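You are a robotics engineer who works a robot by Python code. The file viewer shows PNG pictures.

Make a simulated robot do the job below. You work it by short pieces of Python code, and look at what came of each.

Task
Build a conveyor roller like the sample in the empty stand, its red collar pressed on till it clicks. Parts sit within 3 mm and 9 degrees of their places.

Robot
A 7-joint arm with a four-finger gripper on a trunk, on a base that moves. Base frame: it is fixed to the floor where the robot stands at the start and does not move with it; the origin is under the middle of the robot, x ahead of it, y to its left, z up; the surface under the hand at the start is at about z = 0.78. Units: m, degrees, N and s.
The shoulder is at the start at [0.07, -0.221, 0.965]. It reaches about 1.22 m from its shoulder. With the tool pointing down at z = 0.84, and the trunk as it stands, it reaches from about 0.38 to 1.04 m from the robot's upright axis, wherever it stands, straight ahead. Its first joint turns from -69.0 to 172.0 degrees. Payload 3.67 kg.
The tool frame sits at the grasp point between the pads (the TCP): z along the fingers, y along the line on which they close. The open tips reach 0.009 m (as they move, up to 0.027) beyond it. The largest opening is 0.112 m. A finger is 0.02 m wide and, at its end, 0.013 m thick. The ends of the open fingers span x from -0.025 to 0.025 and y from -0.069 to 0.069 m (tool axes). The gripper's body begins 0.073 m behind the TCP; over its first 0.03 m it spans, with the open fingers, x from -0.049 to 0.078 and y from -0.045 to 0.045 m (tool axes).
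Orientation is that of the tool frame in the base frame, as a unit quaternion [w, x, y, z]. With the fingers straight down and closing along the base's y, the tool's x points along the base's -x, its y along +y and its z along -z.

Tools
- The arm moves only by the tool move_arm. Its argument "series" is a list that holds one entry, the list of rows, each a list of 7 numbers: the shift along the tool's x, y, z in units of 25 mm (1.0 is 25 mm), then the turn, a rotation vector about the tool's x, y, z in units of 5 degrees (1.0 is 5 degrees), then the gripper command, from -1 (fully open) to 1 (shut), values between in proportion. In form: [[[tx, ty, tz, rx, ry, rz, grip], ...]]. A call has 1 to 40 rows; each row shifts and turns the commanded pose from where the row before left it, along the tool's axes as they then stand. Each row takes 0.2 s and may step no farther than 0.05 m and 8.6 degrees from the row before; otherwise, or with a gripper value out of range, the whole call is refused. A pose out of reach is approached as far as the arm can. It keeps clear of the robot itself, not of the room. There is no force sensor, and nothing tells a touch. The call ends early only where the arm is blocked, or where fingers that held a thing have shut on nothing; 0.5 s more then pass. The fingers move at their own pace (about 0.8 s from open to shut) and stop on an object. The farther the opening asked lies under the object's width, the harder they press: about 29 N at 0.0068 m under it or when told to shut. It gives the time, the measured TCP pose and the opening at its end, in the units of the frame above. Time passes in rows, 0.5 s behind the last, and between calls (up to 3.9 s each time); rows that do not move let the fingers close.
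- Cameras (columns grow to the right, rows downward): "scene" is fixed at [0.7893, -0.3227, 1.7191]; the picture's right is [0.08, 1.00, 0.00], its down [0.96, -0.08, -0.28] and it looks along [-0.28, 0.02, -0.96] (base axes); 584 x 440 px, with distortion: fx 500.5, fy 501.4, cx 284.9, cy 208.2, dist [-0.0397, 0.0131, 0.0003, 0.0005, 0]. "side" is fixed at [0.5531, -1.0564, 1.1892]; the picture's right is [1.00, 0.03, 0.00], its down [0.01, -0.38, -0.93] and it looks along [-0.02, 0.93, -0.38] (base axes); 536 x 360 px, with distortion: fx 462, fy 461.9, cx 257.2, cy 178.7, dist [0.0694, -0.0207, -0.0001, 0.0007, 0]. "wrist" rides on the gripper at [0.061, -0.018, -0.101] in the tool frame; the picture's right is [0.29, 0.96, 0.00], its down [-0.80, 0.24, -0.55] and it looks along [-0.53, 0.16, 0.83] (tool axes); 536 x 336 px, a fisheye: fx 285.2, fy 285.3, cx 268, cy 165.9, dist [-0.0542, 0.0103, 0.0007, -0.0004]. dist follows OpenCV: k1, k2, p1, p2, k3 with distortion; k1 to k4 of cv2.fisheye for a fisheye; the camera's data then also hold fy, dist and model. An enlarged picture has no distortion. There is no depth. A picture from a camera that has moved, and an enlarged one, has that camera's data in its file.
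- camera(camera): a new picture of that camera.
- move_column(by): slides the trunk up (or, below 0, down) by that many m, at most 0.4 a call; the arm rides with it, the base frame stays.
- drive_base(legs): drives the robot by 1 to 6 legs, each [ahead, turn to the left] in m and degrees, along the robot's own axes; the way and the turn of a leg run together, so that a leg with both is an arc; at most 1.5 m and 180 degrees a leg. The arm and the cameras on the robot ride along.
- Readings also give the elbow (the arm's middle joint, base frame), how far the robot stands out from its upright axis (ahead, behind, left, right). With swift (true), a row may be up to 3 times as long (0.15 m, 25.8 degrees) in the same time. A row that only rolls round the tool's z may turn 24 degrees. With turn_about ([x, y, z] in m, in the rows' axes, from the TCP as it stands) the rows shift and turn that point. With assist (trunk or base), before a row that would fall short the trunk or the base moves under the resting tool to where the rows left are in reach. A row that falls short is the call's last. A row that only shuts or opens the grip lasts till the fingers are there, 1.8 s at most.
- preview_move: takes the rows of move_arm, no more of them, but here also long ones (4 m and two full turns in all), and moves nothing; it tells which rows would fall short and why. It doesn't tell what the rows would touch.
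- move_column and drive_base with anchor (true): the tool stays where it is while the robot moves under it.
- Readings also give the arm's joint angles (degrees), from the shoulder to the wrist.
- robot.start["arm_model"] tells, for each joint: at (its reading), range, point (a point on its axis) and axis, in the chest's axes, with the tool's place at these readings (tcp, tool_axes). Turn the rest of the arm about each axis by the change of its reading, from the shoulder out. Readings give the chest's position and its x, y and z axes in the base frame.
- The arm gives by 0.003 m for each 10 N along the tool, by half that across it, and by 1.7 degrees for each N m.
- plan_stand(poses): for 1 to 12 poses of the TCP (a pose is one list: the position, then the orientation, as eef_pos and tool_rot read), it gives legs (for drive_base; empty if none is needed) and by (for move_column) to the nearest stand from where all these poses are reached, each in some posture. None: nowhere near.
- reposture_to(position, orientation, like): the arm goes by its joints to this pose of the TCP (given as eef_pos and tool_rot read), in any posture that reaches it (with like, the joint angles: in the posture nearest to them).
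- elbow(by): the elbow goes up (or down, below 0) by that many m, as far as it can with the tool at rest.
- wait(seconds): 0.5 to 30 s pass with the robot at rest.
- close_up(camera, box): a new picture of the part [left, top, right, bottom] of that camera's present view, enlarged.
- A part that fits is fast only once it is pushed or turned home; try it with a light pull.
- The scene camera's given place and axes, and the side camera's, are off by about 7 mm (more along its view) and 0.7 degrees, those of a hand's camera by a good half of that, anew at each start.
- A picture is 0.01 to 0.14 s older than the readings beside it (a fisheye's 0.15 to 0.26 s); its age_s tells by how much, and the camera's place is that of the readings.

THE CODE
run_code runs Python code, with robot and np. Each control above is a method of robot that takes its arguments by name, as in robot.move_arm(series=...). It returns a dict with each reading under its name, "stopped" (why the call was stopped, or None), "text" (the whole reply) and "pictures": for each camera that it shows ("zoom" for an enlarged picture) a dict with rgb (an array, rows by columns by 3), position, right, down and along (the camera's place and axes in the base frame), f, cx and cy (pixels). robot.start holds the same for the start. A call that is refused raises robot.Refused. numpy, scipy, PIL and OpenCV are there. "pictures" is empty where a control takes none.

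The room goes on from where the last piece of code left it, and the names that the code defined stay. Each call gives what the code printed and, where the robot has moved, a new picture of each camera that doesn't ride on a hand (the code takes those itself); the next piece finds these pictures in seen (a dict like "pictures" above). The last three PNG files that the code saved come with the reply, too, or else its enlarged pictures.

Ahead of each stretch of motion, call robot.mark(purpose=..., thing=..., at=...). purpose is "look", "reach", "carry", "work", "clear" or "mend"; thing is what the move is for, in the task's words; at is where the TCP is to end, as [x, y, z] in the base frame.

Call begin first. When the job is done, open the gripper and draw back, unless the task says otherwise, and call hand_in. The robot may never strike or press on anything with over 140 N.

Request:
begin()

```text
The code runs in /workdir/runs/start0.
t: 0.0
eef_pos: [0.5539, -0.4814, 1.135]
tool_rot: [0.0, 0.0, 1.0, 0.0]
opening: 0.1121
joint angles: [169.6, -6.6, -37.7, 104.0, 12.1, -72.0, -40.4]
elbow: [0.1926, -0.183, 1.4706]
trunk travel left (down, up): [-0.413, 0.427]
robot x, y, heading: [0.0023, 0.0006, -0.2]
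stands out: [0.617, 0.28, 0.3, 0.56]
chest position: [-0.001, -0.0009, 0.9653]
chest axes: [[1.0, 0.0, -0.0001], [0.0, 1.0, 0.0004], [0.0001, -0.0004, 1.0]]
at 0 s; pictures: scene, side
```

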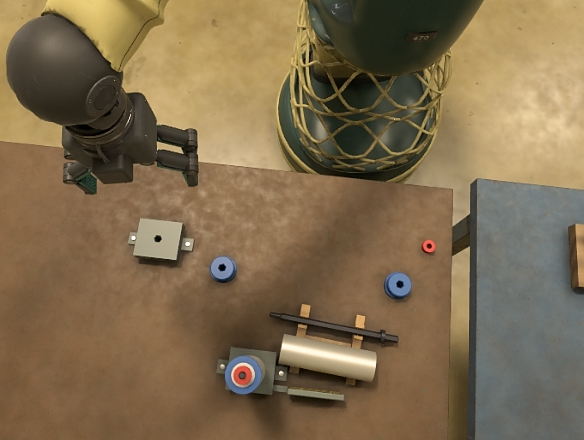

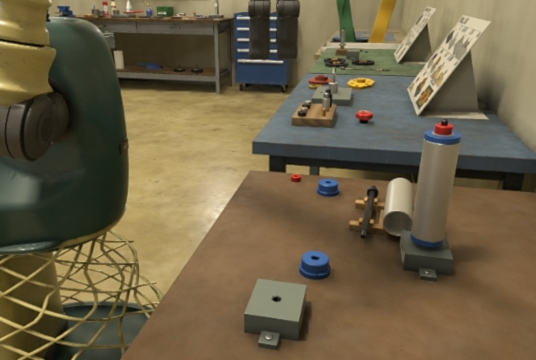

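```python
print(robot.start.keys())
print(robot.start['text'])
print(robot.start['arm_model'])
from PIL import Image
def save(p,n):
    Image.fromarray(np.asarray(p['rgb']).astype('uint8')).save(n)
Z={}
def cu(cam,box,n):
    r=robot.close_up(camera=cam,box=box)
    p=r['pictures']['zoom']; Z[n]=p; save(p,n+'.png'); 
    print(n,p['rgb'].shape,{k:v for k,v in p.items() if k!='rgb'})
    return p
cu('scene',[200,290,420,420],'a')
cu('side',[340,100,480,290],'b')
cu('scene',[115,200,255,300],'c')
```

```text
dict_keys(['stopped', 'text', 't', 'eef_pos', 'tool_rot', 'opening', 'joint angles', 'elbow', 'trunk travel left (down, up)', 'robot x, y, heading', 'stands out', 'chest position', 'chest axes', 'pictures', 'arm_model'])
t: 0.0
eef_pos: [0.5539, -0.4814, 1.135]
tool_rot: [0.0, 0.0, 1.0, 0.0]
opening: 0.1121
joint angles: [169.6, -6.6, -37.7, 104.0, 12.1, -72.0, -40.4]
elbow: [0.1926, -0.183, 1.4706]
trunk travel left (down, up): [-0.413, 0.427]
robot x, y, heading: [0.0023, 0.0006, -0.2]
stands out: [0.617, 0.28, 0.3, 0.56]
chest position: [-0.001, -0.0009, 0.9653]
chest axes: [[1.0, 0.0, -0.0001], [0.0, 1.0, 0.0004], [0.0001, -0.0004, 1.0]]
{'at': [169.6, -6.56, -37.66, 104.01, 12.09, -72.02, -40.38], 'range': [[-66.0, 170.0], [-23.0, 147.0], [-147.0, 147.0], [2.0, 144.0], [-164.0, 164.0], [-115.0, 115.0], [-172.0, 172.0]], 'point': [[0.0699, -0.1358, 0.0001], [0.0699, -0.2211, 0.0002], [0.0979, -0.2033, 0.1526], [0.192, -0.1837, 0.5056], [0.3167, -0.2797, 0.4922], [0.5531, -0.481, 0.3916], [0.5531, -0.4811, 0.3366]], 'axis': [[0.0, -1.0, 0.0004], [0.9836, -0.0001, -0.1805], [0.1793, 0.1147, 0.9771], [0.5846, 0.7864, -0.1996], [0.7243, -0.6167, -0.3083], [-0.6482, -0.7615, 0.0003], [0.0001, -0.0005, -1.0]], 'slides': [False, False, False, False, False, False, False],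 'tcp': [0.5531, -0.4811, 0.1701], 'tool_axes': [[-1.0, 0.0005, -0.0001], [0.0005, 1.0, -0.0005], [0.0001, -0.0005, -1.0]]}
a (443, 584, 3) {'position': array([ 0.7893, -0.3227,  1.7191]), 'right': array([0.0813, 0.9967, 0.    ]), 'down': array([ 0.956 , -0.078 , -0.2827]), 'along': array([-0.2818,  0.023 , -0.9592]), 'f': 1317.6, 'cx': 225.3, 'cy': -167.0, 'age_s': 0.029}
b (357, 536, 3) {'position': array([ 0.5531, -1.0564,  1.1892]), 'right': array([0.9996, 0.0267, 0.    ]), 'down': array([ 0.01  , -0.3752, -0.9269]), 'along': array([-0.0248,  0.9266, -0.3753]), 'f': 873.2, 'cx': 18.4, 'cy': 148.1, 'age_s': 0.055}
c (443, 584, 3) {'position': array([ 0.7893, -0.3227,  1.7191]), 'right': array([0.0813, 0.9967, 0.    ]), 'down': array([ 0.956 , -0.078 , -0.2827]), 'along': array([-0.2818,  0.023 , -0.9592]), 'f': 2072.6, 'cx': 707.7, 'cy': 47.6, 'age_s': 0.029}
at 0 s; pictures: a.png, b.png, c.png
```

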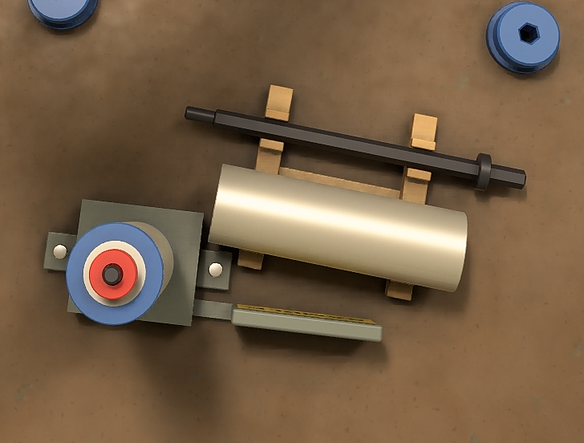

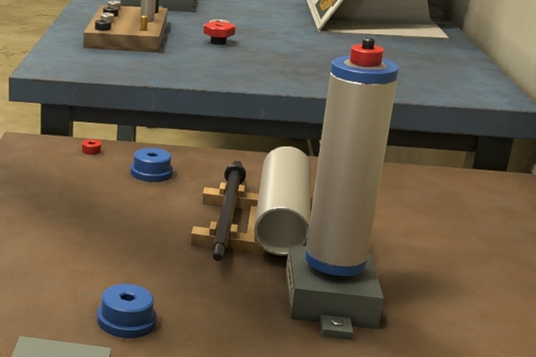

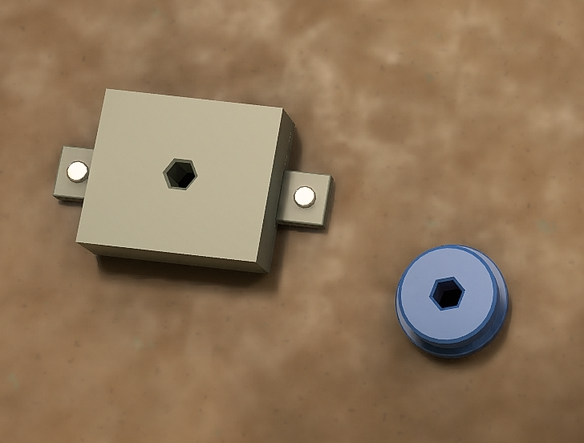

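```python
r=robot.camera(camera='wrist'); p=r['pictures']['wrist']; Z['w0']=p; save(p,'w0.png'); print({k:v for k,v in p.items() if k!='rgb'})
cu('scene',[370,225,470,305],'d')
cu('scene',[205,335,305,410],'e')
```

```text
{'position': array([ 0.4918, -0.4994,  1.2362]), 'right': array([-2.870e-01,  9.579e-01,  7.000e-04]), 'down': array([0.7973, 0.2385, 0.5545]), 'along': array([ 0.531 ,  0.1596, -0.8322]), 'f': 285.2, 'cx': 268.0, 'cy': 165.9, 'fy': 285.3, 'dist': array([-0.0542,  0.0103,  0.0007, -0.0004]), 'model': 'fisheye', 'age_s': 0.228}
d (443, 584, 3) {'position': array([ 0.7893, -0.3227,  1.7191]), 'right': array([0.0813, 0.9967, 0.    ]), 'down': array([ 0.956 , -0.078 , -0.2827]), 'along': array([-0.2818,  0.023 , -0.9592]), 'f': 2757.4, 'cx': -455.6, 'cy': -92.7, 'age_s': 0.029}
e (443, 584, 3) {'position': array([ 0.7893, -0.3227,  1.7191]), 'right': array([0.0813, 0.9967, 0.    ]), 'down': array([ 0.956 , -0.078 , -0.2827]), 'along': array([-0.2818,  0.023 , -0.9592]), 'f': 2902.4, 'cx': 467.0, 'cy': -734.6, 'age_s': 0.029}
at 0 s; pictures: w0.png, d.png, e.png
```

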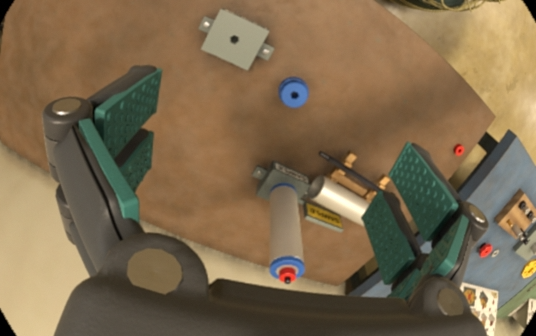

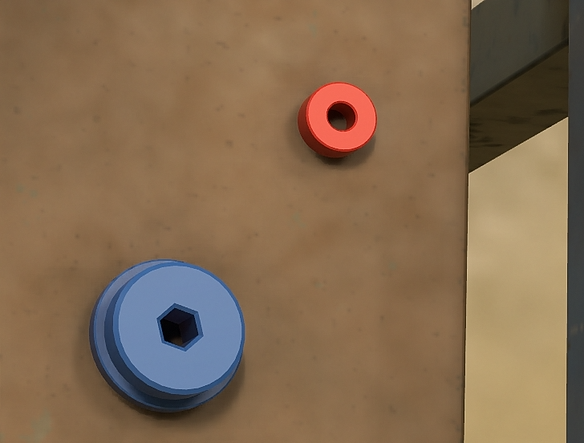

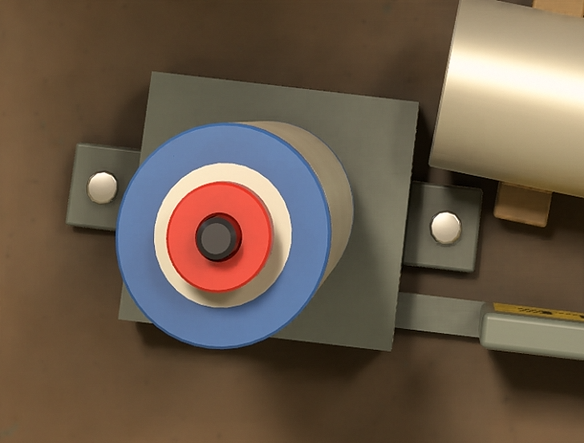

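```python
cu('side',[398,108,488,168],'f')
cu('side',[385,222,475,282],'g')
cu('side',[275,160,365,220],'h')
```

```text
f (357, 536, 3) {'position': array([ 0.5531, -1.0564,  1.1892]), 'right': array([0.9996, 0.0267, 0.    ]), 'down': array([ 0.01  , -0.3752, -0.9269]), 'along': array([-0.0248,  0.9266, -0.3753]), 'f': 2767.7, 'cx': -830.4, 'cy': 420.2, 'age_s': 0.055}
g (357, 536, 3) {'position': array([ 0.5531, -1.0564,  1.1892]), 'right': array([0.9996, 0.0267, 0.    ]), 'down': array([ 0.01  , -0.3752, -0.9269]), 'along': array([-0.0248,  0.9266, -0.3753]), 'f': 2763.9, 'cx': -752.7, 'cy': -255.6, 'age_s': 0.055}
h (357, 536, 3) {'position': array([ 0.5531, -1.0564,  1.1892]), 'right': array([0.9996, 0.0267, 0.    ]), 'down': array([ 0.01  , -0.3752, -0.9269]), 'along': array([-0.0248,  0.9266, -0.3753]), 'f': 2752.7, 'cx': -104.7, 'cy': 111.1, 'age_s': 0.055}
at 0 s; pictures: f.png, g.png, h.png
```

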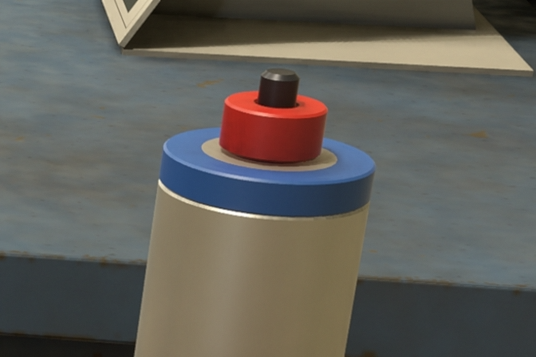

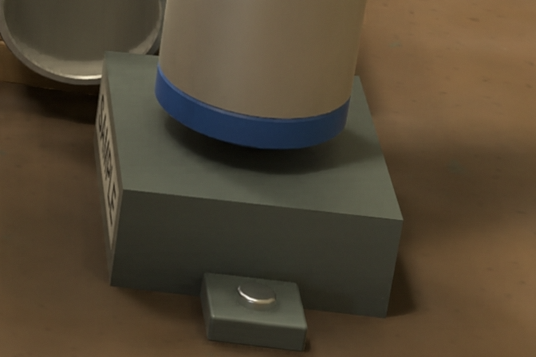

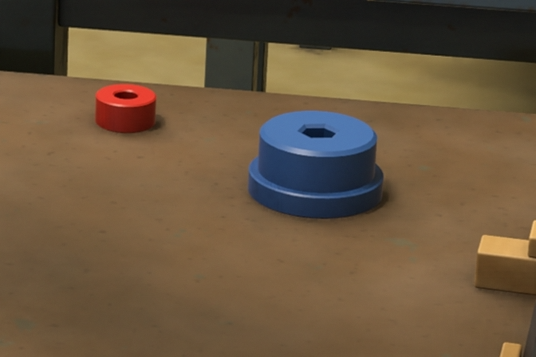

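```python
cu('side',[335,175,435,245],'i')
cu('side',[270,235,360,295],'j')
cu('side',[220,270,340,355],'k')
```

```text
i (357, 536, 3) {'position': array([ 0.5531, -1.0564,  1.1892]), 'right': array([0.9996, 0.0267, 0.    ]), 'down': array([ 0.01  , -0.3752, -0.9269]), 'along': array([-0.0248,  0.9266, -0.3753]), 'f': 2366.8, 'cx': -381.4, 'cy': 18.7, 'age_s': 0.055}
j (357, 536, 3) {'position': array([ 0.5531, -1.0564,  1.1892]), 'right': array([0.9996, 0.0267, 0.    ]), 'down': array([ 0.01  , -0.3752, -0.9269]), 'along': array([-0.0248,  0.9266, -0.3753]), 'f': 2760.2, 'cx': -75.8, 'cy': -335.0, 'age_s': 0.055}
k (357, 536, 3) {'position': array([ 0.5531, -1.0564,  1.1892]), 'right': array([0.9996, 0.0267, 0.    ]), 'down': array([ 0.01  , -0.3752, -0.9269]), 'along': array([-0.0248,  0.9266, -0.3753]), 'f': 1968.8, 'cx': 171.4, 'cy': -387.3, 'age_s': 0.055}
at 0 s; pictures: i.png, j.png, k.png
```

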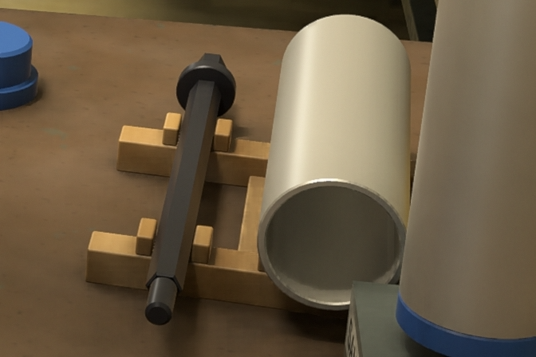

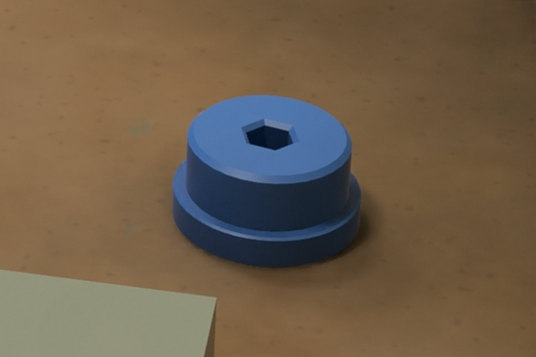

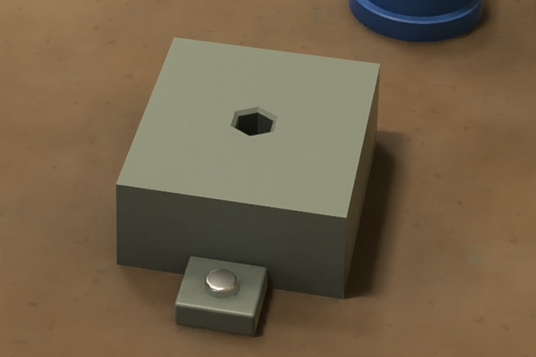

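```python
cu('scene',[50,90,210,210],'l')
cu('side',[225,0,325,70],'m')
cu('wrist',[20,40,220,260],'n')
```

```text
l (443, 584, 3) {'position': array([ 0.7893, -0.3227,  1.7191]), 'right': array([0.0813, 0.9967, 0.    ]), 'down': array([ 0.956 , -0.078 , -0.2827]), 'along': array([-0.2818,  0.023 , -0.9592]), 'f': 1798.0, 'cx': 853.1, 'cy': 432.4, 'age_s': 0.029}
m (357, 536, 3) {'position': array([ 0.5531, -1.0564,  1.1892]), 'right': array([0.9996, 0.0267, 0.    ]), 'down': array([ 0.01  , -0.3752, -0.9269]), 'along': array([-0.0248,  0.9266, -0.3753]), 'f': 2397.6, 'cx': 176.3, 'cy': 918.4, 'age_s': 0.055}
n (536, 536, 3) {'position': array([ 0.4918, -0.4994,  1.2362]), 'right': array([-2.870e-01,  9.579e-01,  7.000e-04]), 'down': array([0.7973, 0.2385, 0.5545]), 'along': array([ 0.531 ,  0.1596, -0.8322]), 'f': 417.0, 'cx': 606.8, 'cy': 313.8, 'age_s': 0.228}
at 0 s; pictures: l.png, m.png, n.png
```

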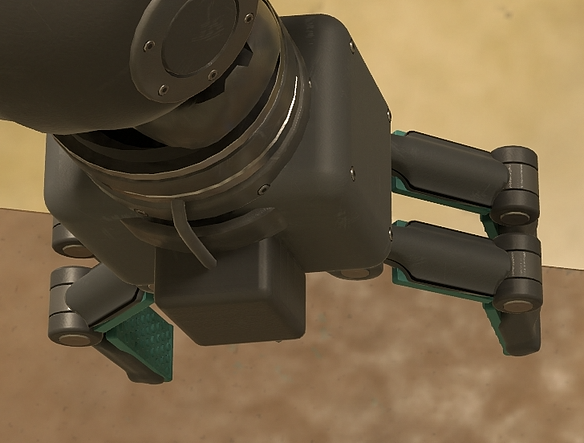

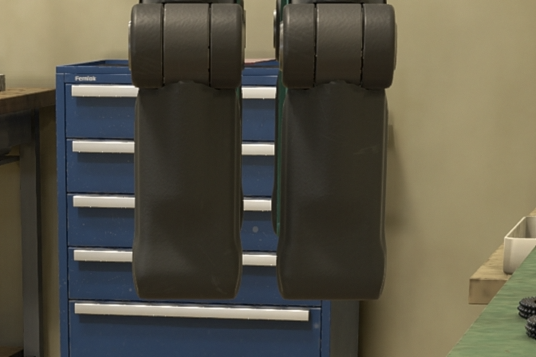

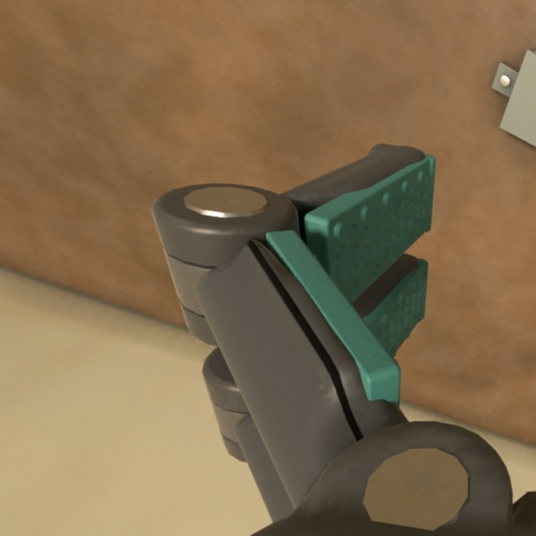

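```python
cu('scene',[260,290,357,363],'o')
cu('scene',[320,305,417,378],'p')
cu('wrist',[245,140,405,245],'q')
```

```text
o (443, 584, 3) {'position': array([ 0.7893, -0.3227,  1.7191]), 'right': array([0.0813, 0.9967, 0.    ]), 'down': array([ 0.956 , -0.078 , -0.2827]), 'along': array([-0.2818,  0.023 , -0.9592]), 'f': 3002.5, 'cx': 149.8, 'cy': -489.3, 'age_s': 0.029}
p (443, 584, 3) {'position': array([ 0.7893, -0.3227,  1.7191]), 'right': array([0.0813, 0.9967, 0.    ]), 'down': array([ 0.956 , -0.078 , -0.2827]), 'along': array([-0.2818,  0.023 , -0.9592]), 'f': 2989.4, 'cx': -210.0, 'cy': -577.0, 'age_s': 0.029}
q (536, 536, 3) {'position': array([ 0.4918, -0.4994,  1.2362]), 'right': array([-2.870e-01,  9.579e-01,  7.000e-04]), 'down': array([0.7973, 0.2385, 0.5545]), 'along': array([ 0.531 ,  0.1596, -0.8322]), 'f': 849.4, 'cx': 70.7, 'cy': 176.1, 'age_s': 0.228}
at 0 s; pictures: o.png, p.png, q.png
```

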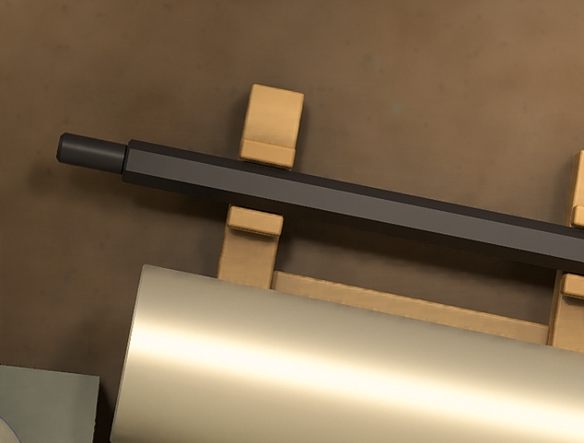

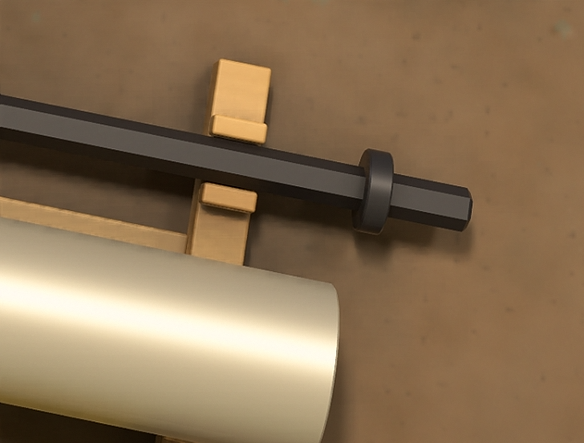

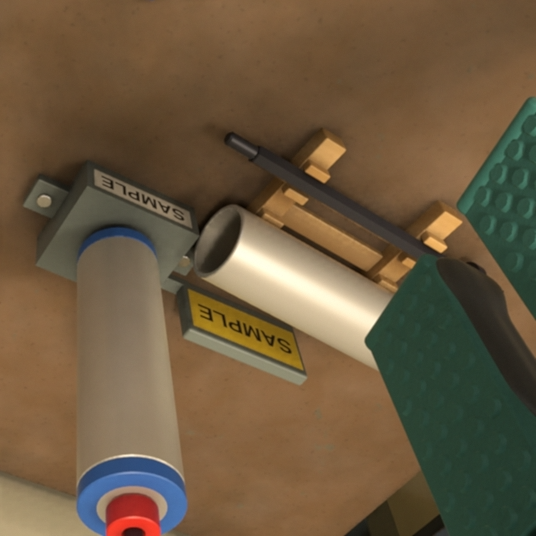

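```python
cu('wrist',[195,0,280,80],'w_st')
cu('wrist',[262,62,326,126],'w_c1')
cu('wrist',[340,120,520,300],'w_rf')
import os; print(os.getcwd())
```

```text
w_st (536, 536, 3) {'position': array([ 0.4918, -0.4994,  1.2362]), 'right': array([-2.870e-01,  9.579e-01,  7.000e-04]), 'down': array([0.7973, 0.2385, 0.5545]), 'along': array([ 0.531 ,  0.1596, -0.8322]), 'f': 1403.4, 'cx': 447.9, 'cy': 973.9, 'age_s': 0.228}
w_c1 (536, 536, 3) {'position': array([ 0.4918, -0.4994,  1.2362]), 'right': array([-2.870e-01,  9.579e-01,  7.000e-04]), 'down': array([0.7973, 0.2385, 0.5545]), 'along': array([ 0.531 ,  0.1596, -0.8322]), 'f': 1999.5, 'cx': 71.9, 'cy': 799.5, 'age_s': 0.228}
w_rf (536, 536, 3) {'position': array([ 0.4918, -0.4994,  1.2362]), 'right': array([-2.870e-01,  9.579e-01,  7.000e-04]), 'down': array([0.7973, 0.2385, 0.5545]), 'along': array([ 0.531 ,  0.1596, -0.8322]), 'f': 419.4, 'cx': -109.8, 'cy': 146.9, 'age_s': 0.228}
/workdir/runs/start0
at 0 s; pictures: w_st.png, w_c1.png, w_rf.png
```

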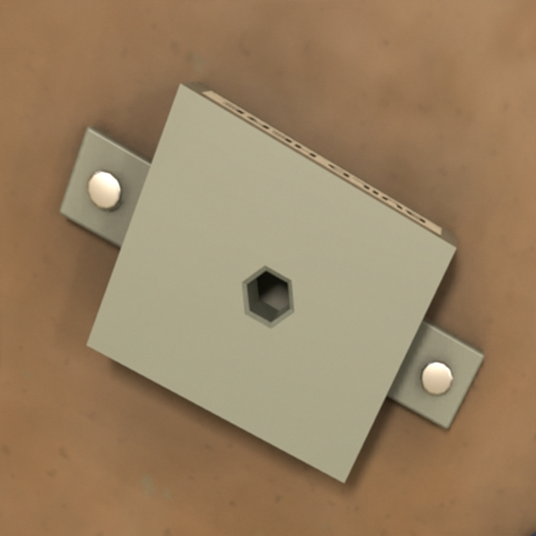

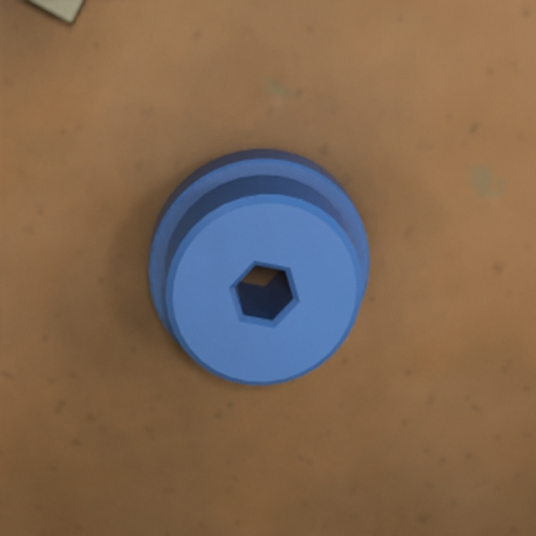

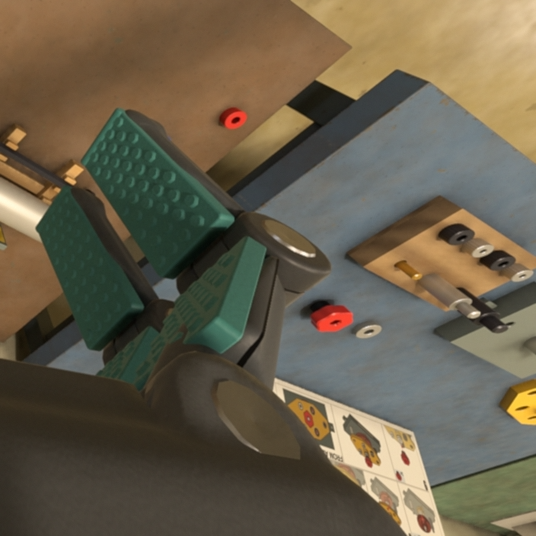

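```python
cu('wrist',[250,150,316,216],'w_sb')
cu('wrist',[260,240,316,296],'w_sT')
cu('wrist',[305,140,375,210],'w_cr')
cu('wrist',[440,105,505,170],'w_co')
im=np.vstack([np.hstack([Z['w_sb']['rgb'],Z['w_sT']['rgb']]),np.hstack([Z['w_cr']['rgb'],Z['w_co']['rgb']])])
```

```text
w_sb (536, 536, 3) {'position': array([ 0.4918, -0.4994,  1.2362]), 'right': array([-2.870e-01,  9.579e-01,  7.000e-04]), 'down': array([0.7973, 0.2385, 0.5545]), 'along': array([ 0.531 ,  0.1596, -0.8322]), 'f': 1999.5, 'cx': 159.6, 'cy': 144.5, 'age_s': 0.228}
w_sT (536, 536, 3) {'position': array([ 0.4918, -0.4994,  1.2362]), 'right': array([-2.870e-01,  9.579e-01,  7.000e-04]), 'down': array([0.7973, 0.2385, 0.5545]), 'along': array([ 0.531 ,  0.1596, -0.8322]), 'f': 1999.5, 'cx': 112.7, 'cy': -502.1, 'age_s': 0.228}
w_cr (536, 536, 3) {'position': array([ 0.4918, -0.4994,  1.2362]), 'right': array([-2.870e-01,  9.579e-01,  7.000e-04]), 'down': array([0.7973, 0.2385, 0.5545]), 'along': array([ 0.531 ,  0.1596, -0.8322]), 'f': 1978.5, 'cx': -258.4, 'cy': 199.7, 'age_s': 0.228}
w_co (536, 536, 3) {'position': array([ 0.4918, -0.4994,  1.2362]), 'right': array([-2.870e-01,  9.579e-01,  7.000e-04]), 'down': array([0.7973, 0.2385, 0.5545]), 'along': array([ 0.531 ,  0.1596, -0.8322]), 'f': 1092.6, 'cx': -771.5, 'cy': 424.9, 'age_s': 0.228}
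at 0 s; pictures: w_sT.png, w_cr.png, w_co.png
```

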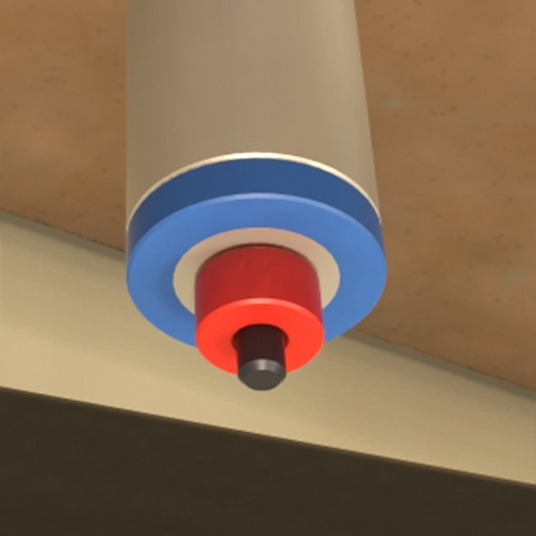

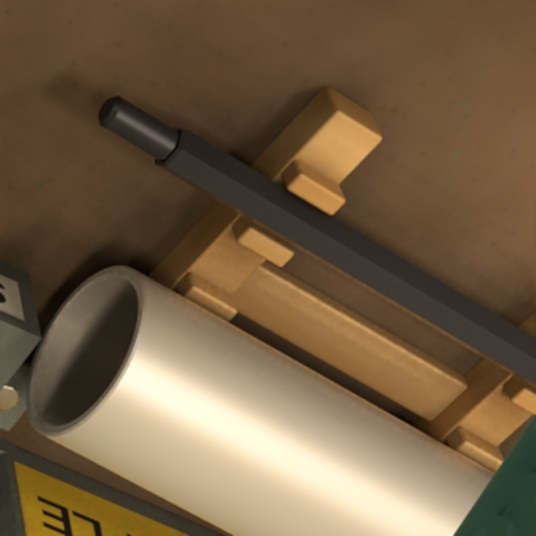

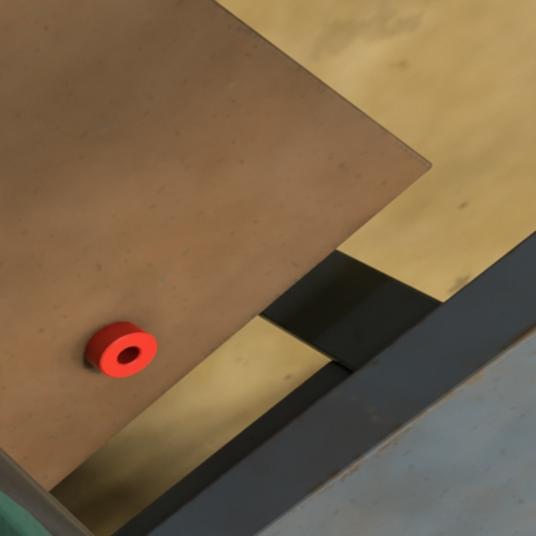

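View /workdir/runs/start0/w_sb.png

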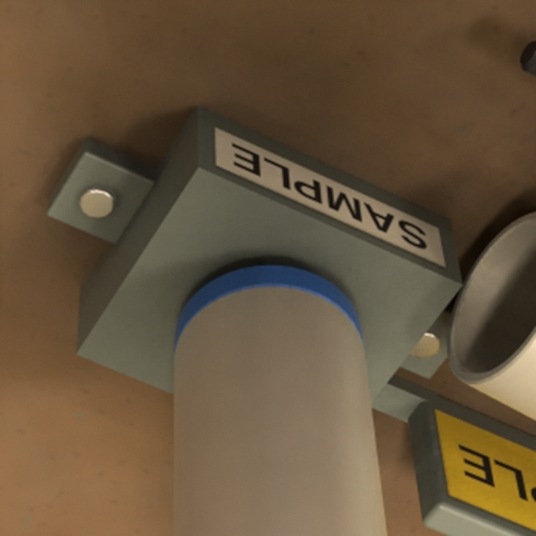

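```python
import cv2
from scipy.spatial.transform import Rotation as Ro
from scipy.optimize import least_squares
from scipy import ndimage as ndi
np.set_printoptions(precision=4,suppress=True,linewidth=150)
def q2R(q): return Ro.from_quat([q[1],q[2],q[3],q[0]]).as_matrix()
def R2q(R):
    q=Ro.from_matrix(R).as_quat(); return [q[3],q[0],q[1],q[2]]
def rv(v): return Ro.from_rotvec(v).as_matrix()
def camname(p):
    if np.allclose(p['position'],[0.7893,-0.3227,1.7191]): return 'scene'
    if np.allclose(p['position'],[0.5531,-1.0564,1.1892]): return 'side'
    return 'wrist'
CC={'scene':np.zeros(6),'side':np.zeros(6),'wrist':np.zeros(6)}
def campose(p,cc=None):
    cc=CC if cc is None else cc
    if '_R' not in p:
        R=np.array([p['right'],p['down'],p['along']]).T
        u,s,vt=np.linalg.svd(R); p['_R']=u@vt; p['_n']=camname(p)
    R=p['_R']; c=cc[p['_n']]
    return np.array(p['position'])+R@c[:3], R@rv(c[3:])
def proj(p,X,cc=None):
    o,R=campose(p,cc); Y=(np.asarray(X)-o)@R
    return np.stack([p['f']*Y[...,0]/Y[...,2]+p['cx'],p['f']*Y[...,1]/Y[...,2]+p['cy']],-1)
def ray(p,uv,cc=None):
    o,R=campose(p,cc); d=R@np.array([(uv[0]-p['cx'])/p['f'],(uv[1]-p['cy'])/p['f'],1]); return o,d/np.linalg.norm(d)
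def onz(n,uv,z):
    o,d=ray(Z[n],uv); return o+d*(z-o[2])/d[2]
def tri(obs):
    A=np.zeros((3,3));b=np.zeros(3)
    for n,uv in obs.items():
        o,d=ray(Z[n],uv);M=np.eye(3)-np.outer(d,d);A+=M;b+=M@o
    return np.linalg.solve(A,b)
OBS={'stA':dict(c=(107,89),k=(117,184),w_st=(181,84)),
'stB':dict(c=(283,108),k=(174,38),w_st=(456,248)),
'stC':dict(c=(257,261),k=(380,64),w_st=(345,483)),
'stD':dict(c=(76,242),k=(347,217),w_st=(86,345)),
'stH':dict(c=(180,174),k=(254,121),w_st=(268,296)),
'cap1':dict(c=(447,294),j=(269,134),w_c1=(264,293)),
'cap2':dict(d=(180,326),h=(317,131)),
'col':dict(d=(341,116),h=(125.5,95),w_co=(129,354)),
'sTip':dict(e=(216,238),f=(280,72),w_sT=(262,379)),
'sA':dict(e=(153,71),g=(123,190),w_sb=(199,166)),
'sB':dict(e=(418,102),g=(104,53),w_sb=(462,284)),
'sD':dict(e=(119,319),g=(403,219),w_sb=(77,354)),
'shT':dict(i=(157,314),w_cr=(108,111),o=(58,147))}
for k,o in OBS.items(): print(k,tri(o))
names=list(OBS)
def res(x):
    cc={'scene':x[:6],'side':x[6:12],'wrist':x[12:18]}
    P=dict(zip(names,x[18:].reshape(-1,3)))
    r=[]
    for k,o in OBS.items():
        for n,uv in o.items(): r+=list((proj(Z[n],P[k],cc)-uv)/1.0)
    s=np.array([.004,.004,.007,.007,.007,.007])
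    r+=list(x[:6]/s)+list(x[6:12]/s)+list(x[12:18]/(s*.55))
    for k in ['stB','stC','stD','stH','sA','sB','sD']: r.append((P[k][2]-P['stA'][2])/.0001)
    r.append((P['cap1'][2]-P['cap2'][2])/.0001)
    r+=list((proj(Z['m'],np.array([0.5539,-0.4814-0.060,1.135-0.009]),cc)-(260,299))/3)
    return np.array(r)
x0=np.r_[np.zeros(18),np.concatenate([tri(OBS[k]) for k in names])]
s=least_squares(res,x0,x_scale=.001)
print(s.cost,s.x[:18].reshape(3,6)); 
cov=np.linalg.inv(s.jac.T@s.jac);sd=np.sqrt(np.diag(cov))
P=dict(zip(names,s.x[18:].reshape(-1,3)))
for i,k in enumerate(names): print(k,P[k],sd[18+3*i:21+3*i])
print(s.fun.round(1))
CC.update({'scene':s.x[:6],'side':s.x[6:12],'wrist':s.x[12:18]})
```

```text
stA [ 0.5213 -0.5692  0.8068]
stB [ 0.5367 -0.49    0.8064]
stC [ 0.6059 -0.5035  0.8063]
stD [ 0.5906 -0.5831  0.8069]
stH [ 0.5634 -0.5367  0.8068]
cap1 [ 0.6261 -0.4207  0.8013]
cap2 [ 0.683  -0.1015  0.7966]
col [ 0.6153 -0.0295  0.7879]
sTip [ 0.8108 -0.3789  1.0149]
sA [ 0.7683 -0.4117  0.8056]
sB [ 0.784  -0.3326  0.8053]
sD [ 0.8378 -0.4252  0.806 ]
shT [ 0.7168 -0.3396  0.7961]
9.636524050709768 [[-0.0001 -0.0015  0.0026 -0.0025  0.0107 -0.0001]
 [-0.0025  0.0005 -0.0033  0.0092 -0.0008 -0.0003]
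 [ 0.0004 -0.0003  0.0007  0.0029 -0.0028 -0.0037]]
stA [ 0.5203 -0.5641  0.8065] [0.0008 0.0022 0.0025]
stB [ 0.5359 -0.4851  0.8065] [0.0008 0.0022 0.0025]
stC [ 0.6052 -0.4985  0.8065] [0.0009 0.0022 0.0025]
stD [ 0.5897 -0.5781  0.8066] [0.0008 0.0023 0.0025]
stH [ 0.5625 -0.5316  0.8066] [0.0008 0.0022 0.0025]
cap1 [ 0.6253 -0.4158  0.802 ] [0.001  0.0023 0.0026]
cap2 [ 0.683  -0.0927  0.802 ] [0.0018 0.004  0.0026]
col [ 0.6147 -0.0235  0.7892] [0.0017 0.0045 0.0028]
sTip [ 0.8102 -0.375   1.0166] [0.002  0.0023 0.0011]
sA [ 0.7678 -0.4069  0.8065] [0.0018 0.0024 0.0025]
sB [ 0.7835 -0.3278  0.8065] [0.002  0.0027 0.0025]
sD [ 0.8374 -0.4204  0.8066] [0.0023 0.0024 0.0025]
shT [ 0.7163 -0.3346  0.797 ] [0.0016 0.0027 0.0026]
[ 0.   0.1 -0.1 -0.3 -0.1  0.  -0.2  0.4  0.4 -0.2  0.2 -0.5 -0.3  0.7 -0.2 -0.3  0.2 -0.3 -0.  -0.1 -0.3  0.5  0.2  0.3  0.3 -0.1 -0.3  0.5 -0.
  0.2 -0.4 -1.   0.1 -0.   0.   0.5  0.1  0.2 -0.3  0.5 -0.1  0.2 -0.4  0.1  0.1  0.4 -0.2 -0.1  0.1  0.4  0.2  0.2 -0.5  0.1 -0.4 -0.4  0.   0.4
 -0.1  0.   0.6 -1.1 -0.1 -0.7  0.4  0.  -0.2  0.8 -0.   0.2  1.  -0.7 -0.6 -0.8  0.7 -0.4 -0.  -0.4  0.4 -0.4  1.5 -0.  -0.6  0.1 -0.5  1.3 -0.1
 -0.   0.2 -0.1  0.2  0.7 -0.7 -1.  -0.  -0.   0.1  0.1 -0.2 -0.2  0.3 -0.1 -0.2  0.1]
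at 0 s; pictures: none, as the robot has not moved
```

```python
def zat(n,uv,xy):
    o,d=ray(Z[n],uv); t=((np.array(xy)-o[:2])@d[:2])/(d[:2]@d[:2]); return (o+t*d)[2]
def linedist(n,uv,p0,a):
    o,d=ray(Z[n],uv); m=np.cross(d,a); return (o-p0)@m/np.linalg.norm(m)
up=np.array([0,0,1.])
print('table',zat('k',(117,264),P['stA'][:2]),zat('k',(344,297),P['stD'][:2]),zat('g',(387,316),P['sD'][:2]))
print('stand size',np.linalg.norm(P['stA']-P['stB']),np.linalg.norm(P['stA']-P['stD']),np.degrees(np.arctan2(*(P['stD']+P['stC']-P['stA']-P['stB'])[1::-1])))
def front(n,uv,c,r):
    o,_=campose(Z[n]); u=(o[:2]-c[:2]);u/=np.linalg.norm(u); return zat(n,uv,c[:2]+r*u)
c=P['cap1']
rs=(linedist('j',(187,150),c,up)-linedist('j',(352,150),c,up))/2; rf=(linedist('j',(172,195),c,up)-linedist('j',(361,200),c,up))/2
print('cap r',rs,rf); rs=abs(rs);rf=abs(rf)
print('cap z',front('j',(266,267),c,rf),front('j',(266,240),c,rf),front('j',(267,230),c,rs),front('j',(268,183),c,rs))
c=P['sTip']
R1=abs(linedist('f',(162,160),c,up)-linedist('f',(375,175),c,up))/2; R2=abs(linedist('f',(147,270),c,up)-linedist('f',(356,285),c,up))/2
R3=abs(linedist('f',(222,120),c,up)-linedist('f',(326,125),c,up))/2; R4=abs(linedist('f',(259.5,88),c,up)-linedist('f',(298,92),c,up))/2
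print('sample flange,tube,collar,pin r',R1,R2,R3,R4)
print('sample z: flange top',front('f',(265,187),c,R1),'flange bot',front('f',(262,215),c,R1),'collar top',front('f',(274,117),c,R3),'collar bot',front('f',(270,162),c,R3),'tip',c[2])
print('lower flange',front('g',(250,118),c,R1),front('g',(247,147),c,R1))
c=P['col']; print('collar r',abs(linedist('h',(96,108),c,up)-linedist('h',(156,108),c,up))/2,front('h',(125,132),c,.012))
# shaft
zs=P['shT'][2]
a=onz('o',(58,147),zs); b=onz('p',(470,209),zs); print('shaft',a,b,np.linalg.norm(a-b),np.degrees(np.arctan2(*(b-a)[1::-1])))
u=(b-a)/np.linalg.norm(b-a)
for n,uv in [('o',(127,160)),('p',(364,190)),('p',(385,194)),('o',(236,181)),('o',(288,190)),('p',(205,160)),('p',(261,170))]: print(n,uv,(onz(n,uv,zs)-a)@u)
print('hex w',linedist('o',(350,181),a,u),linedist('o',(342,222),a,u),'ring',linedist('p',(380,150),a,u),linedist('p',(367,233),a,u))
for uv in [(252,84),(304,93),(244,139),(294,147),(229,207),(282,215)]: print(uv,onz('o',uv,0.791))
T0=tri(dict(i=(333,244),w_cr=(86,350)));print('tube end',T0)
for uv in [(223,163),(208,243),(466,211),(457,292)]: print(onz('a',uv,T0[2]))
print('table corner',onz('w_co',(432,164),0.775), onz('w_co',(217,0),0.775),onz('w_co',(50,489),0.775))
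print('sign', tri(dict(a=(232,322),q=(183,340))),tri(dict(a=(381,335),q=(306,380))))
```

```text
table 0.7762004082547409 0.7770122725858564 0.7770060641167661
stand size 0.08059789024824994 0.07079339996980744 -11.144616819315422
cap r -0.021905461891674693 -0.025308054986394768
cap z 0.776994910881593 0.7852630581252178 0.7861387438247741 0.800427417383867
sample flange,tube,collar,pin r 0.02524778180980539 0.025161656771532967 0.01221884583156504 0.004541539921647653
sample z: flange top 0.9938082881514619 flange bot 0.9866557987851481 collar top 1.0082072110346882 collar bot 0.9967118196940936 tip 1.0166372731343654
lower flange 0.8243869647758386 0.8155815202918693
collar r 0.012058604120858546 0.7779906450894049
shaft [ 0.7164 -0.3348  0.797 ] [ 0.7801 -0.1089  0.797 ] 0.23478750109590457 74.25473780293981
o (127, 160) 0.021090878043127686
p (364, 190) 0.20291652877277858
p (385, 194) 0.20924673223729098
o (236, 181) 0.054350863911856666
o (288, 190) 0.07012898190045175
p (205, 160) 0.15487936603659894
p (261, 170) 0.17179825749867284
hex w -0.00681957117577726 0.005408810503427777 ring -0.011846981778397908 0.012679150173010655
(252, 84) [ 0.7021 -0.2747  0.791 ]
(304, 93) [ 0.7061 -0.2591  0.791 ]
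(244, 139) [ 0.7183 -0.2786  0.791 ]
(294, 147) [ 0.7219 -0.2637  0.791 ]
(229, 207) [ 0.7379 -0.285   0.791 ]
(282, 215) [ 0.7416 -0.2693  0.791 ]
tube end [ 0.7778 -0.3183  0.8161]
[ 0.753  -0.312   0.8161]
[ 0.8027 -0.326   0.8161]
[ 0.7969 -0.1551  0.8161]
[ 0.8465 -0.1677  0.8161]
table corner [0.502  0.0484 0.775 ] [ 0.4736 -0.0927  0.775 ] [0.6976 0.0107 0.775 ]
sign [ 0.8515 -0.3149  0.8296] [ 0.8667 -0.22    0.8254]
at 0 s; pictures: none, as the robot has not moved
```

```python
AM=robot.start['arm_model']; Q0=np.array(AM['at']); RNG=np.array(AM['range']); JP=np.array(AM['point']); JA=np.array(AM['axis']); JA/=np.linalg.norm(JA,axis=1)[:,None]
CH=np.array(robot.start['chest position'])
def fk(q,full=False):
    R=np.eye(3);t=CH.copy();pts=[];ax=[]
    for i in range(7):
        pts.append(R@JP[i]+t);ax.append(R@JA[i])
        Ri=rv(JA[i]*np.radians(q[i]-Q0[i])); t=t+R@(JP[i]-Ri@JP[i]); R=R@Ri
    p=R@np.array(AM['tcp'])+t; Rt=R@np.array(AM['tool_axes']).T
    return (p,Rt,np.array(pts),np.array(ax)) if full else (p,Rt)
def ik(p,R,q,it=60):
    q=np.array(q,float)
    for _ in range(it):
        p1,R1,pts,ax=fk(q,True)
        e=np.r_[p-p1,.3*Ro.from_matrix(R@R1.T).as_rotvec()]
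        if np.linalg.norm(e)<1e-4:break
        J=np.vstack([np.cross(ax,p1-pts).T,.3*ax.T])
        for k in range(3):
            dq=J.T@np.linalg.solve(J@J.T+1e-4*np.eye(6),e)
            bad=((q<=RNG[:,0]+1e-6)&(dq<0))|((q>=RNG[:,1]-1e-6)&(dq>0))
            if not bad.any():break
            J[:,bad]=0
        dq=np.degrees(dq); dq*=min(1,10/max(1e-9,abs(dq).max()))
        q=np.clip(q+dq,RNG[:,0],RNG[:,1])
    return q,np.linalg.norm(e)
def TR(psi,th):
    # psi: heading of tool x when th=0 (and of tool z when th>0); th: tilt from straight down, camera up for th>0
    h=np.array([np.cos(np.radians(psi)),np.sin(np.radians(psi)),0]);t=np.radians(th)
    z=h*np.sin(t)-up*np.cos(t);x=h*np.cos(t)+up*np.sin(t)
    return np.array([x,np.cross(z,x),z]).T
def hexyaw(n,uvs,z):
    V=np.array([onz(n,uv,z) for uv in uvs]);c=V.mean(0);d=V-c
    a=np.angle(np.mean(np.exp(6j*np.arctan2(d[:,1],d[:,0]))))/6
    return c,np.degrees(a),np.linalg.norm(d,axis=1).mean()
print('stand',hexyaw('w_st',[(266,265),(291,277),(294,310),(270,328),(245,315),(242,283)],.8066))
print('cap1',hexyaw('w_c1',[(254,261),(289,266),(299,298),(275,326),(239,321),(229,288)],.802))
print('cap2',hexyaw('d',[(176,303),(198,311),(203,335),(185,351),(161,343),(157,318)],.802))
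def rel(p0,R0,p1,R1,g): return list(R0.T@(p1-p0)/.025)+list(np.degrees(Ro.from_matrix(R0.T@R1).as_rotvec())/5)+[g]
p0=np.array(robot.start['eef_pos']);R0=q2R(robot.start['tool_rot'])
Rs=TR(74.25+180,0); 
for sg in (1,-1):
    print(sg,(Rs@rv([sg*np.radians(30),0,0]))[:,2])
Rs=Rs@rv([np.radians(30),0,0])
ps=a+u*.112-Rs[:,2]*.02
r=robot.preview_move(series=[[rel(p0,R0,ps,Rs,0)]]);print(r)
```

```text
stand (array([ 0.5626, -0.5316,  0.8066]), np.float64(19.92271854194991), np.float64(0.007998339542406684))
cap1 (array([ 0.6253, -0.4158,  0.802 ]), np.float64(-22.483700685781248), np.float64(0.008009154691125637))
cap2 (array([ 0.6832, -0.0927,  0.802 ]), np.float64(3.7449022777190764), np.float64(0.00812237599740686))
1 [ 0.4812 -0.1357 -0.866 ]
-1 [-0.4812  0.1357 -0.866 ]
{'stopped': None, 'text': 'every row is in reach', 'every row is in reach': '', 'pictures': {}}
at 0 s; pictures: scene, side
```

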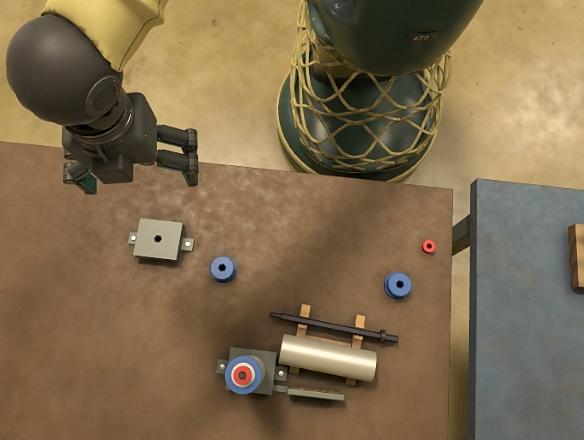

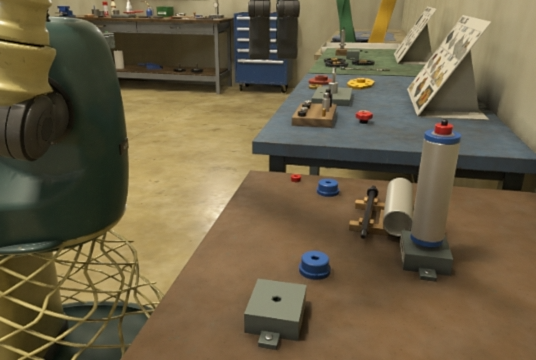

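```python
def simpath(poses,q,pr=True):
    p,R=fk(q)
    for (p1,R1) in poses:
        w=Ro.from_matrix(R.T@R1).as_rotvec(); n=int(max(np.linalg.norm(p1-p)/.02,np.degrees(np.linalg.norm(w))/4))+1; em=0
        for k in range(1,n+1):
            q,e=ik(p+(p1-p)*k/n,R@rv(w*k/n),q);em=max(em,e)
        if pr: print('  ',np.round(q),'err %.4f'%em,'elbow',fk(q,True)[2][3].round(2))
        p,R=p1,R1
    return q
def prev(poses,p=None,R=None):
    p=p0 if p is None else p;R=R0 if R is None else R;rows=[]
    for p1,R1 in poses: rows.append(rel(p,R,np.array(p1),R1,0));p,R=np.array(p1),R1
    try: return robot.preview_move(series=[rows])['text']
    except robot.Refused as e: return 'REF '+str(e)
H=np.array([0.5625,-0.5316,0.])
for psi in (-161,-101,-71,-41):
  for th in (90,65):
    poses=[(ps,Rs),(ps+up*.12,Rs),(H+up*1.05,TR(psi,th)),(H+up*(0.9 if th==90 else .85),TR(psi,th))]
    print(psi,th,prev(poses)); simpath(poses,Q0)
```

```text
-161 90 would fall short: row 3 (row 3: the arm would meet the robot's body; short by 0.336 m and 106.0 degrees; another posture of the arm reaches the last pose; with assist the robot looks for a place from which the rows are in reach)
   [151. -10.  -3. 120.   3.  -2. -72.] err 0.0000 elbow [ 0.35 -0.13  1.39]
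   [161.  -9.  -3. 117.   2. -16. -73.] err 0.0000 elbow [ 0.27 -0.14  1.44]
   [ 126.  -15.  -48.   92.  -31. -104.  -62.] err 0.0000 elbow [ 0.5  -0.12  1.25]
   [ 116.  -12.  -44.   93.  -23. -100.  -53.] err 0.0000 elbow [ 0.54 -0.14  1.17]
-161 65 every row is in reach
   [151. -10.  -3. 120.   3.  -2. -72.] err 0.0000 elbow [ 0.35 -0.13  1.39]
   [161.  -9.  -3. 117.   2. -16. -73.] err 0.0000 elbow [ 0.27 -0.14  1.44]
   [136. -12. -44.  92. -18. -97. -58.] err 0.0000 elbow [ 0.44 -0.14  1.32]
   [124.  -9. -39.  96. -11. -85. -48.] err 0.0000 elbow [ 0.51 -0.16  1.23]
-101 90 would fall short: row 3 (row 3: the arm would meet the robot's body; short by 0.337 m and 84.0 degrees; another posture of the arm reaches the last pose; with assist the robot looks for a place from which the rows are in reach)
   [151. -10.  -3. 120.   3.  -2. -72.] err 0.0000 elbow [ 0.35 -0.13  1.39]
   [161.  -9.  -3. 117.   2. -16. -73.] err 0.0000 elbow [ 0.27 -0.14  1.44]
   [147. -23. -29. 122. -73. -61. -39.] err 0.0001 elbow [ 0.36 -0.04  1.36]
   [132. -21. -28. 122. -73. -60. -23.] err 0.0000 elbow [ 0.45 -0.05  1.27]
-101 65 every row is in reach
   [151. -10.  -3. 120.   3.  -2. -72.] err 0.0000 elbow [ 0.35 -0.13  1.39]
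   [161.  -9.  -3. 117.   2. -16. -73.] err 0.0000 elbow [ 0.27 -0.14  1.44]
   [154. -23. -33. 119. -47. -46. -66.] err 0.0001 elbow [ 0.31 -0.04  1.39]
   [135. -23. -32. 123. -53. -35. -42.] err 0.0000 elbow [ 0.44 -0.04  1.28]
-71 90 would fall short: row 3 (row 3: the arm would meet the robot's body; short by 0.333 m and 81.0 degrees; another posture of the arm reaches the last pose; with assist the robot looks for a place from which the rows are in reach)
   [151. -10.  -3. 120.   3.  -2. -72.] err 0.0000 elbow [ 0.35 -0.13  1.39]
   [161.  -9.  -3. 117.   2. -16. -73.] err 0.0000 elbow [ 0.27 -0.14  1.44]
   [ 155.  -22.  -29.  136. -118.  -49.   -8.] err 0.0001 elbow [ 0.3  -0.04  1.39]
   [ 138.  -17.  -25.  137. -118.  -61.    8.] err 0.0000 elbow [ 0.43 -0.08  1.31]
-71 65 every row is in reach
   [151. -10.  -3. 120.   3.  -2. -72.] err 0.0000 elbow [ 0.35 -0.13  1.39]
   [161.  -9.  -3. 117.   2. -16. -73.] err 0.0000 elbow [ 0.27 -0.14  1.44]
   [162. -23. -33. 131. -90. -20. -43.] err 0.0001 elbow [ 0.25 -0.04  1.42]
   [ 145.  -10.  -24.  136. -120.  -39.   -1.] err 0.0000 elbow [ 0.39 -0.14  1.37]
-41 90 would fall short: row 3, 4 (row 3: the arm would meet the robot's body; short by 0.32 m and 82.0 degrees; the last pose is in reach with the trunk moved by 0.05 m; with assist the robot looks for a place from which the rows are in reach)
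   [151. -10.  -3. 120.   3.  -2. -72.] err 0.0000 elbow [ 0.35 -0.13  1.39]
   [161.  -9.  -3. 117.   2. -16. -73.] err 0.0000 elbow [ 0.27 -0.14  1.44]
   [ 170.    4.  -27.  144. -164.  -65.   -6.] err 0.0052 elbow [ 0.19 -0.27  1.47]
   [ 146.    8.  -25.  144. -164.  -86.    6.] err 0.0146 elbow [ 0.38 -0.31  1.37]
-41 65 would fall short: row 3, 4 (row 3: the arm would meet the robot's body; short by 0.223 m and 48.0 degrees; another posture of the arm reaches the last pose; with assist the robot looks for a place from which the rows are in reach)
   [151. -10.  -3. 120.   3.  -2. -72.] err 0.0000 elbow [ 0.35 -0.13  1.39]
   [161.  -9.  -3. 117.   2. -16. -73.] err 0.0000 elbow [ 0.27 -0.14  1.44]
   [ 162.  -23.  -45.  138.  -29.   27. -128.] err 0.0000 elbow [ 0.24 -0.05  1.42]
   [ 134.  -20.  -44.  143.   -7.   53. -132.] err 0.0000 elbow [ 0.45 -0.07  1.29]
at 0 s; pictures: scene, side
```

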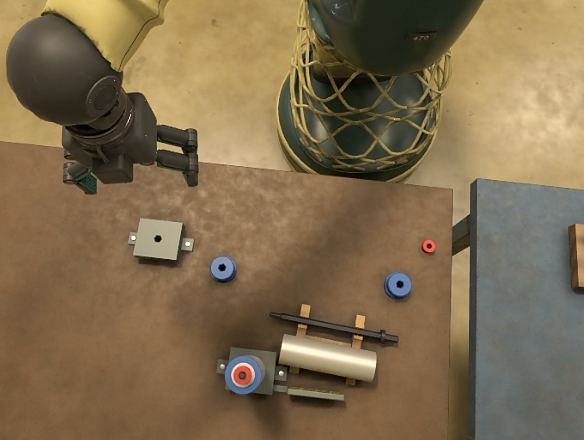

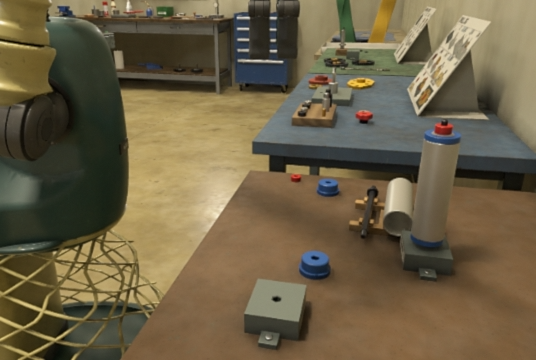

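```python
def slerp(Ra,Rb,t): return Ra@rv(Ro.from_matrix(Ra.T@Rb).as_rotvec()*t)
Rf=TR(-101.1,90)
for name,via in [('direct low',[(ps+up*.06,Rs),(H+up*.96,Rf)]),
  ('late turn',[(ps+up*.06,Rs),(np.array([.66,-.38,.93]),slerp(Rs,Rf,.3)),(H+up*.96,Rf)]),
  ('unroll',[(ps+up*.05,Rs),(np.array([.68,-.29,.92]),TR(-103,20)),(H+up*.96,Rf)]),
  ('unroll2',[(ps+up*.05,Rs),(np.array([.64,-.36,.94]),TR(-103,40)),(H+up*.96,Rf)]),
  ]:
    poses=[(ps+up*.08,Rs),(ps,Rs)]+via+[(H+up*.90,Rf)]
    print(name,prev(poses)); simpath(poses,Q0)
```

```text
direct low would fall short: row 4 (row 4: the arm would meet the robot's body; short by 0.335 m and 85.0 degrees; another posture of the arm reaches the last pose; with assist the robot looks for a place from which the rows are in reach)
   [158.  -9.  -3. 118.   3. -11. -74.] err 0.0000 elbow [ 0.3  -0.14  1.43]
   [151. -10.  -3. 120.   3.  -2. -73.] err 0.0000 elbow [ 0.35 -0.13  1.39]
   [156. -10.  -3. 119.   3.  -9. -73.] err 0.0000 elbow [ 0.31 -0.14  1.42]
   [138. -23. -29. 123. -72. -59. -30.] err 0.0001 elbow [ 0.42 -0.04  1.3 ]
   [132. -22. -28. 122. -72. -59. -24.] err 0.0000 elbow [ 0.45 -0.04  1.27]
late turn would fall short: row 4 (row 4: the arm would meet the robot's body; short by 0.101 m and 16.0 degrees; another posture of the arm reaches the last pose; with assist the robot looks for a place from which the rows are in reach)
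   [158.  -9.  -3. 118.   3. -11. -74.] err 0.0000 elbow [ 0.3  -0.14  1.43]
   [151. -10.  -3. 120.   3.  -2. -73.] err 0.0000 elbow [ 0.35 -0.13  1.39]
   [156. -10.  -3. 119.   3.  -9. -73.] err 0.0000 elbow [ 0.31 -0.14  1.42]
   [157. -22. -21. 121.  -6. -22. -77.] err 0.0000 elbow [ 0.29 -0.04  1.4 ]
   [138. -23. -29. 123. -72. -59. -30.] err 0.0001 elbow [ 0.42 -0.04  1.3 ]
   [132. -22. -28. 122. -72. -59. -24.] err 0.0000 elbow [ 0.45 -0.04  1.27]
unroll every row is in reach
   [158.  -9.  -3. 118.   3. -11. -74.] err 0.0000 elbow [ 0.3  -0.14  1.43]
   [151. -10.  -3. 120.   3.  -2. -73.] err 0.0000 elbow [ 0.35 -0.13  1.39]
   [155. -10.  -3. 119.   3.  -8. -73.] err 0.0000 elbow [ 0.32 -0.14  1.42]
   [154. -13. -10. 108.  -5. -52. -78.] err 0.0000 elbow [ 0.32 -0.11  1.41]
   [138. -23. -29. 123. -72. -59. -30.] err 0.0001 elbow [ 0.42 -0.04  1.3 ]
   [132. -22. -28. 122. -72. -59. -24.] err 0.0000 elbow [ 0.45 -0.04  1.27]
unroll2 would fall short: row 4 (row 4: the arm would meet the robot's body; short by 0.131 m and 35.0 degrees; another posture of the arm reaches the last pose; with assist the robot looks for a place from which the rows are in reach)
   [158.  -9.  -3. 118.   3. -11. -74.] err 0.0000 elbow [ 0.3  -0.14  1.43]
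   [151. -10.  -3. 120.   3.  -2. -73.] err 0.0000 elbow [ 0.35 -0.13  1.39]
   [155. -10.  -3. 119.   3.  -8. -73.] err 0.0000 elbow [ 0.32 -0.14  1.42]
   [153. -23. -19. 112. -15. -51. -75.] err 0.0001 elbow [ 0.32 -0.03  1.38]
   [138. -23. -29. 123. -72. -59. -30.] err 0.0001 elbow [ 0.42 -0.04  1.3 ]
   [132. -22. -28. 122. -72. -59. -24.] err 0.0000 elbow [ 0.45 -0.04  1.27]
at 0 s; pictures: scene, side
```

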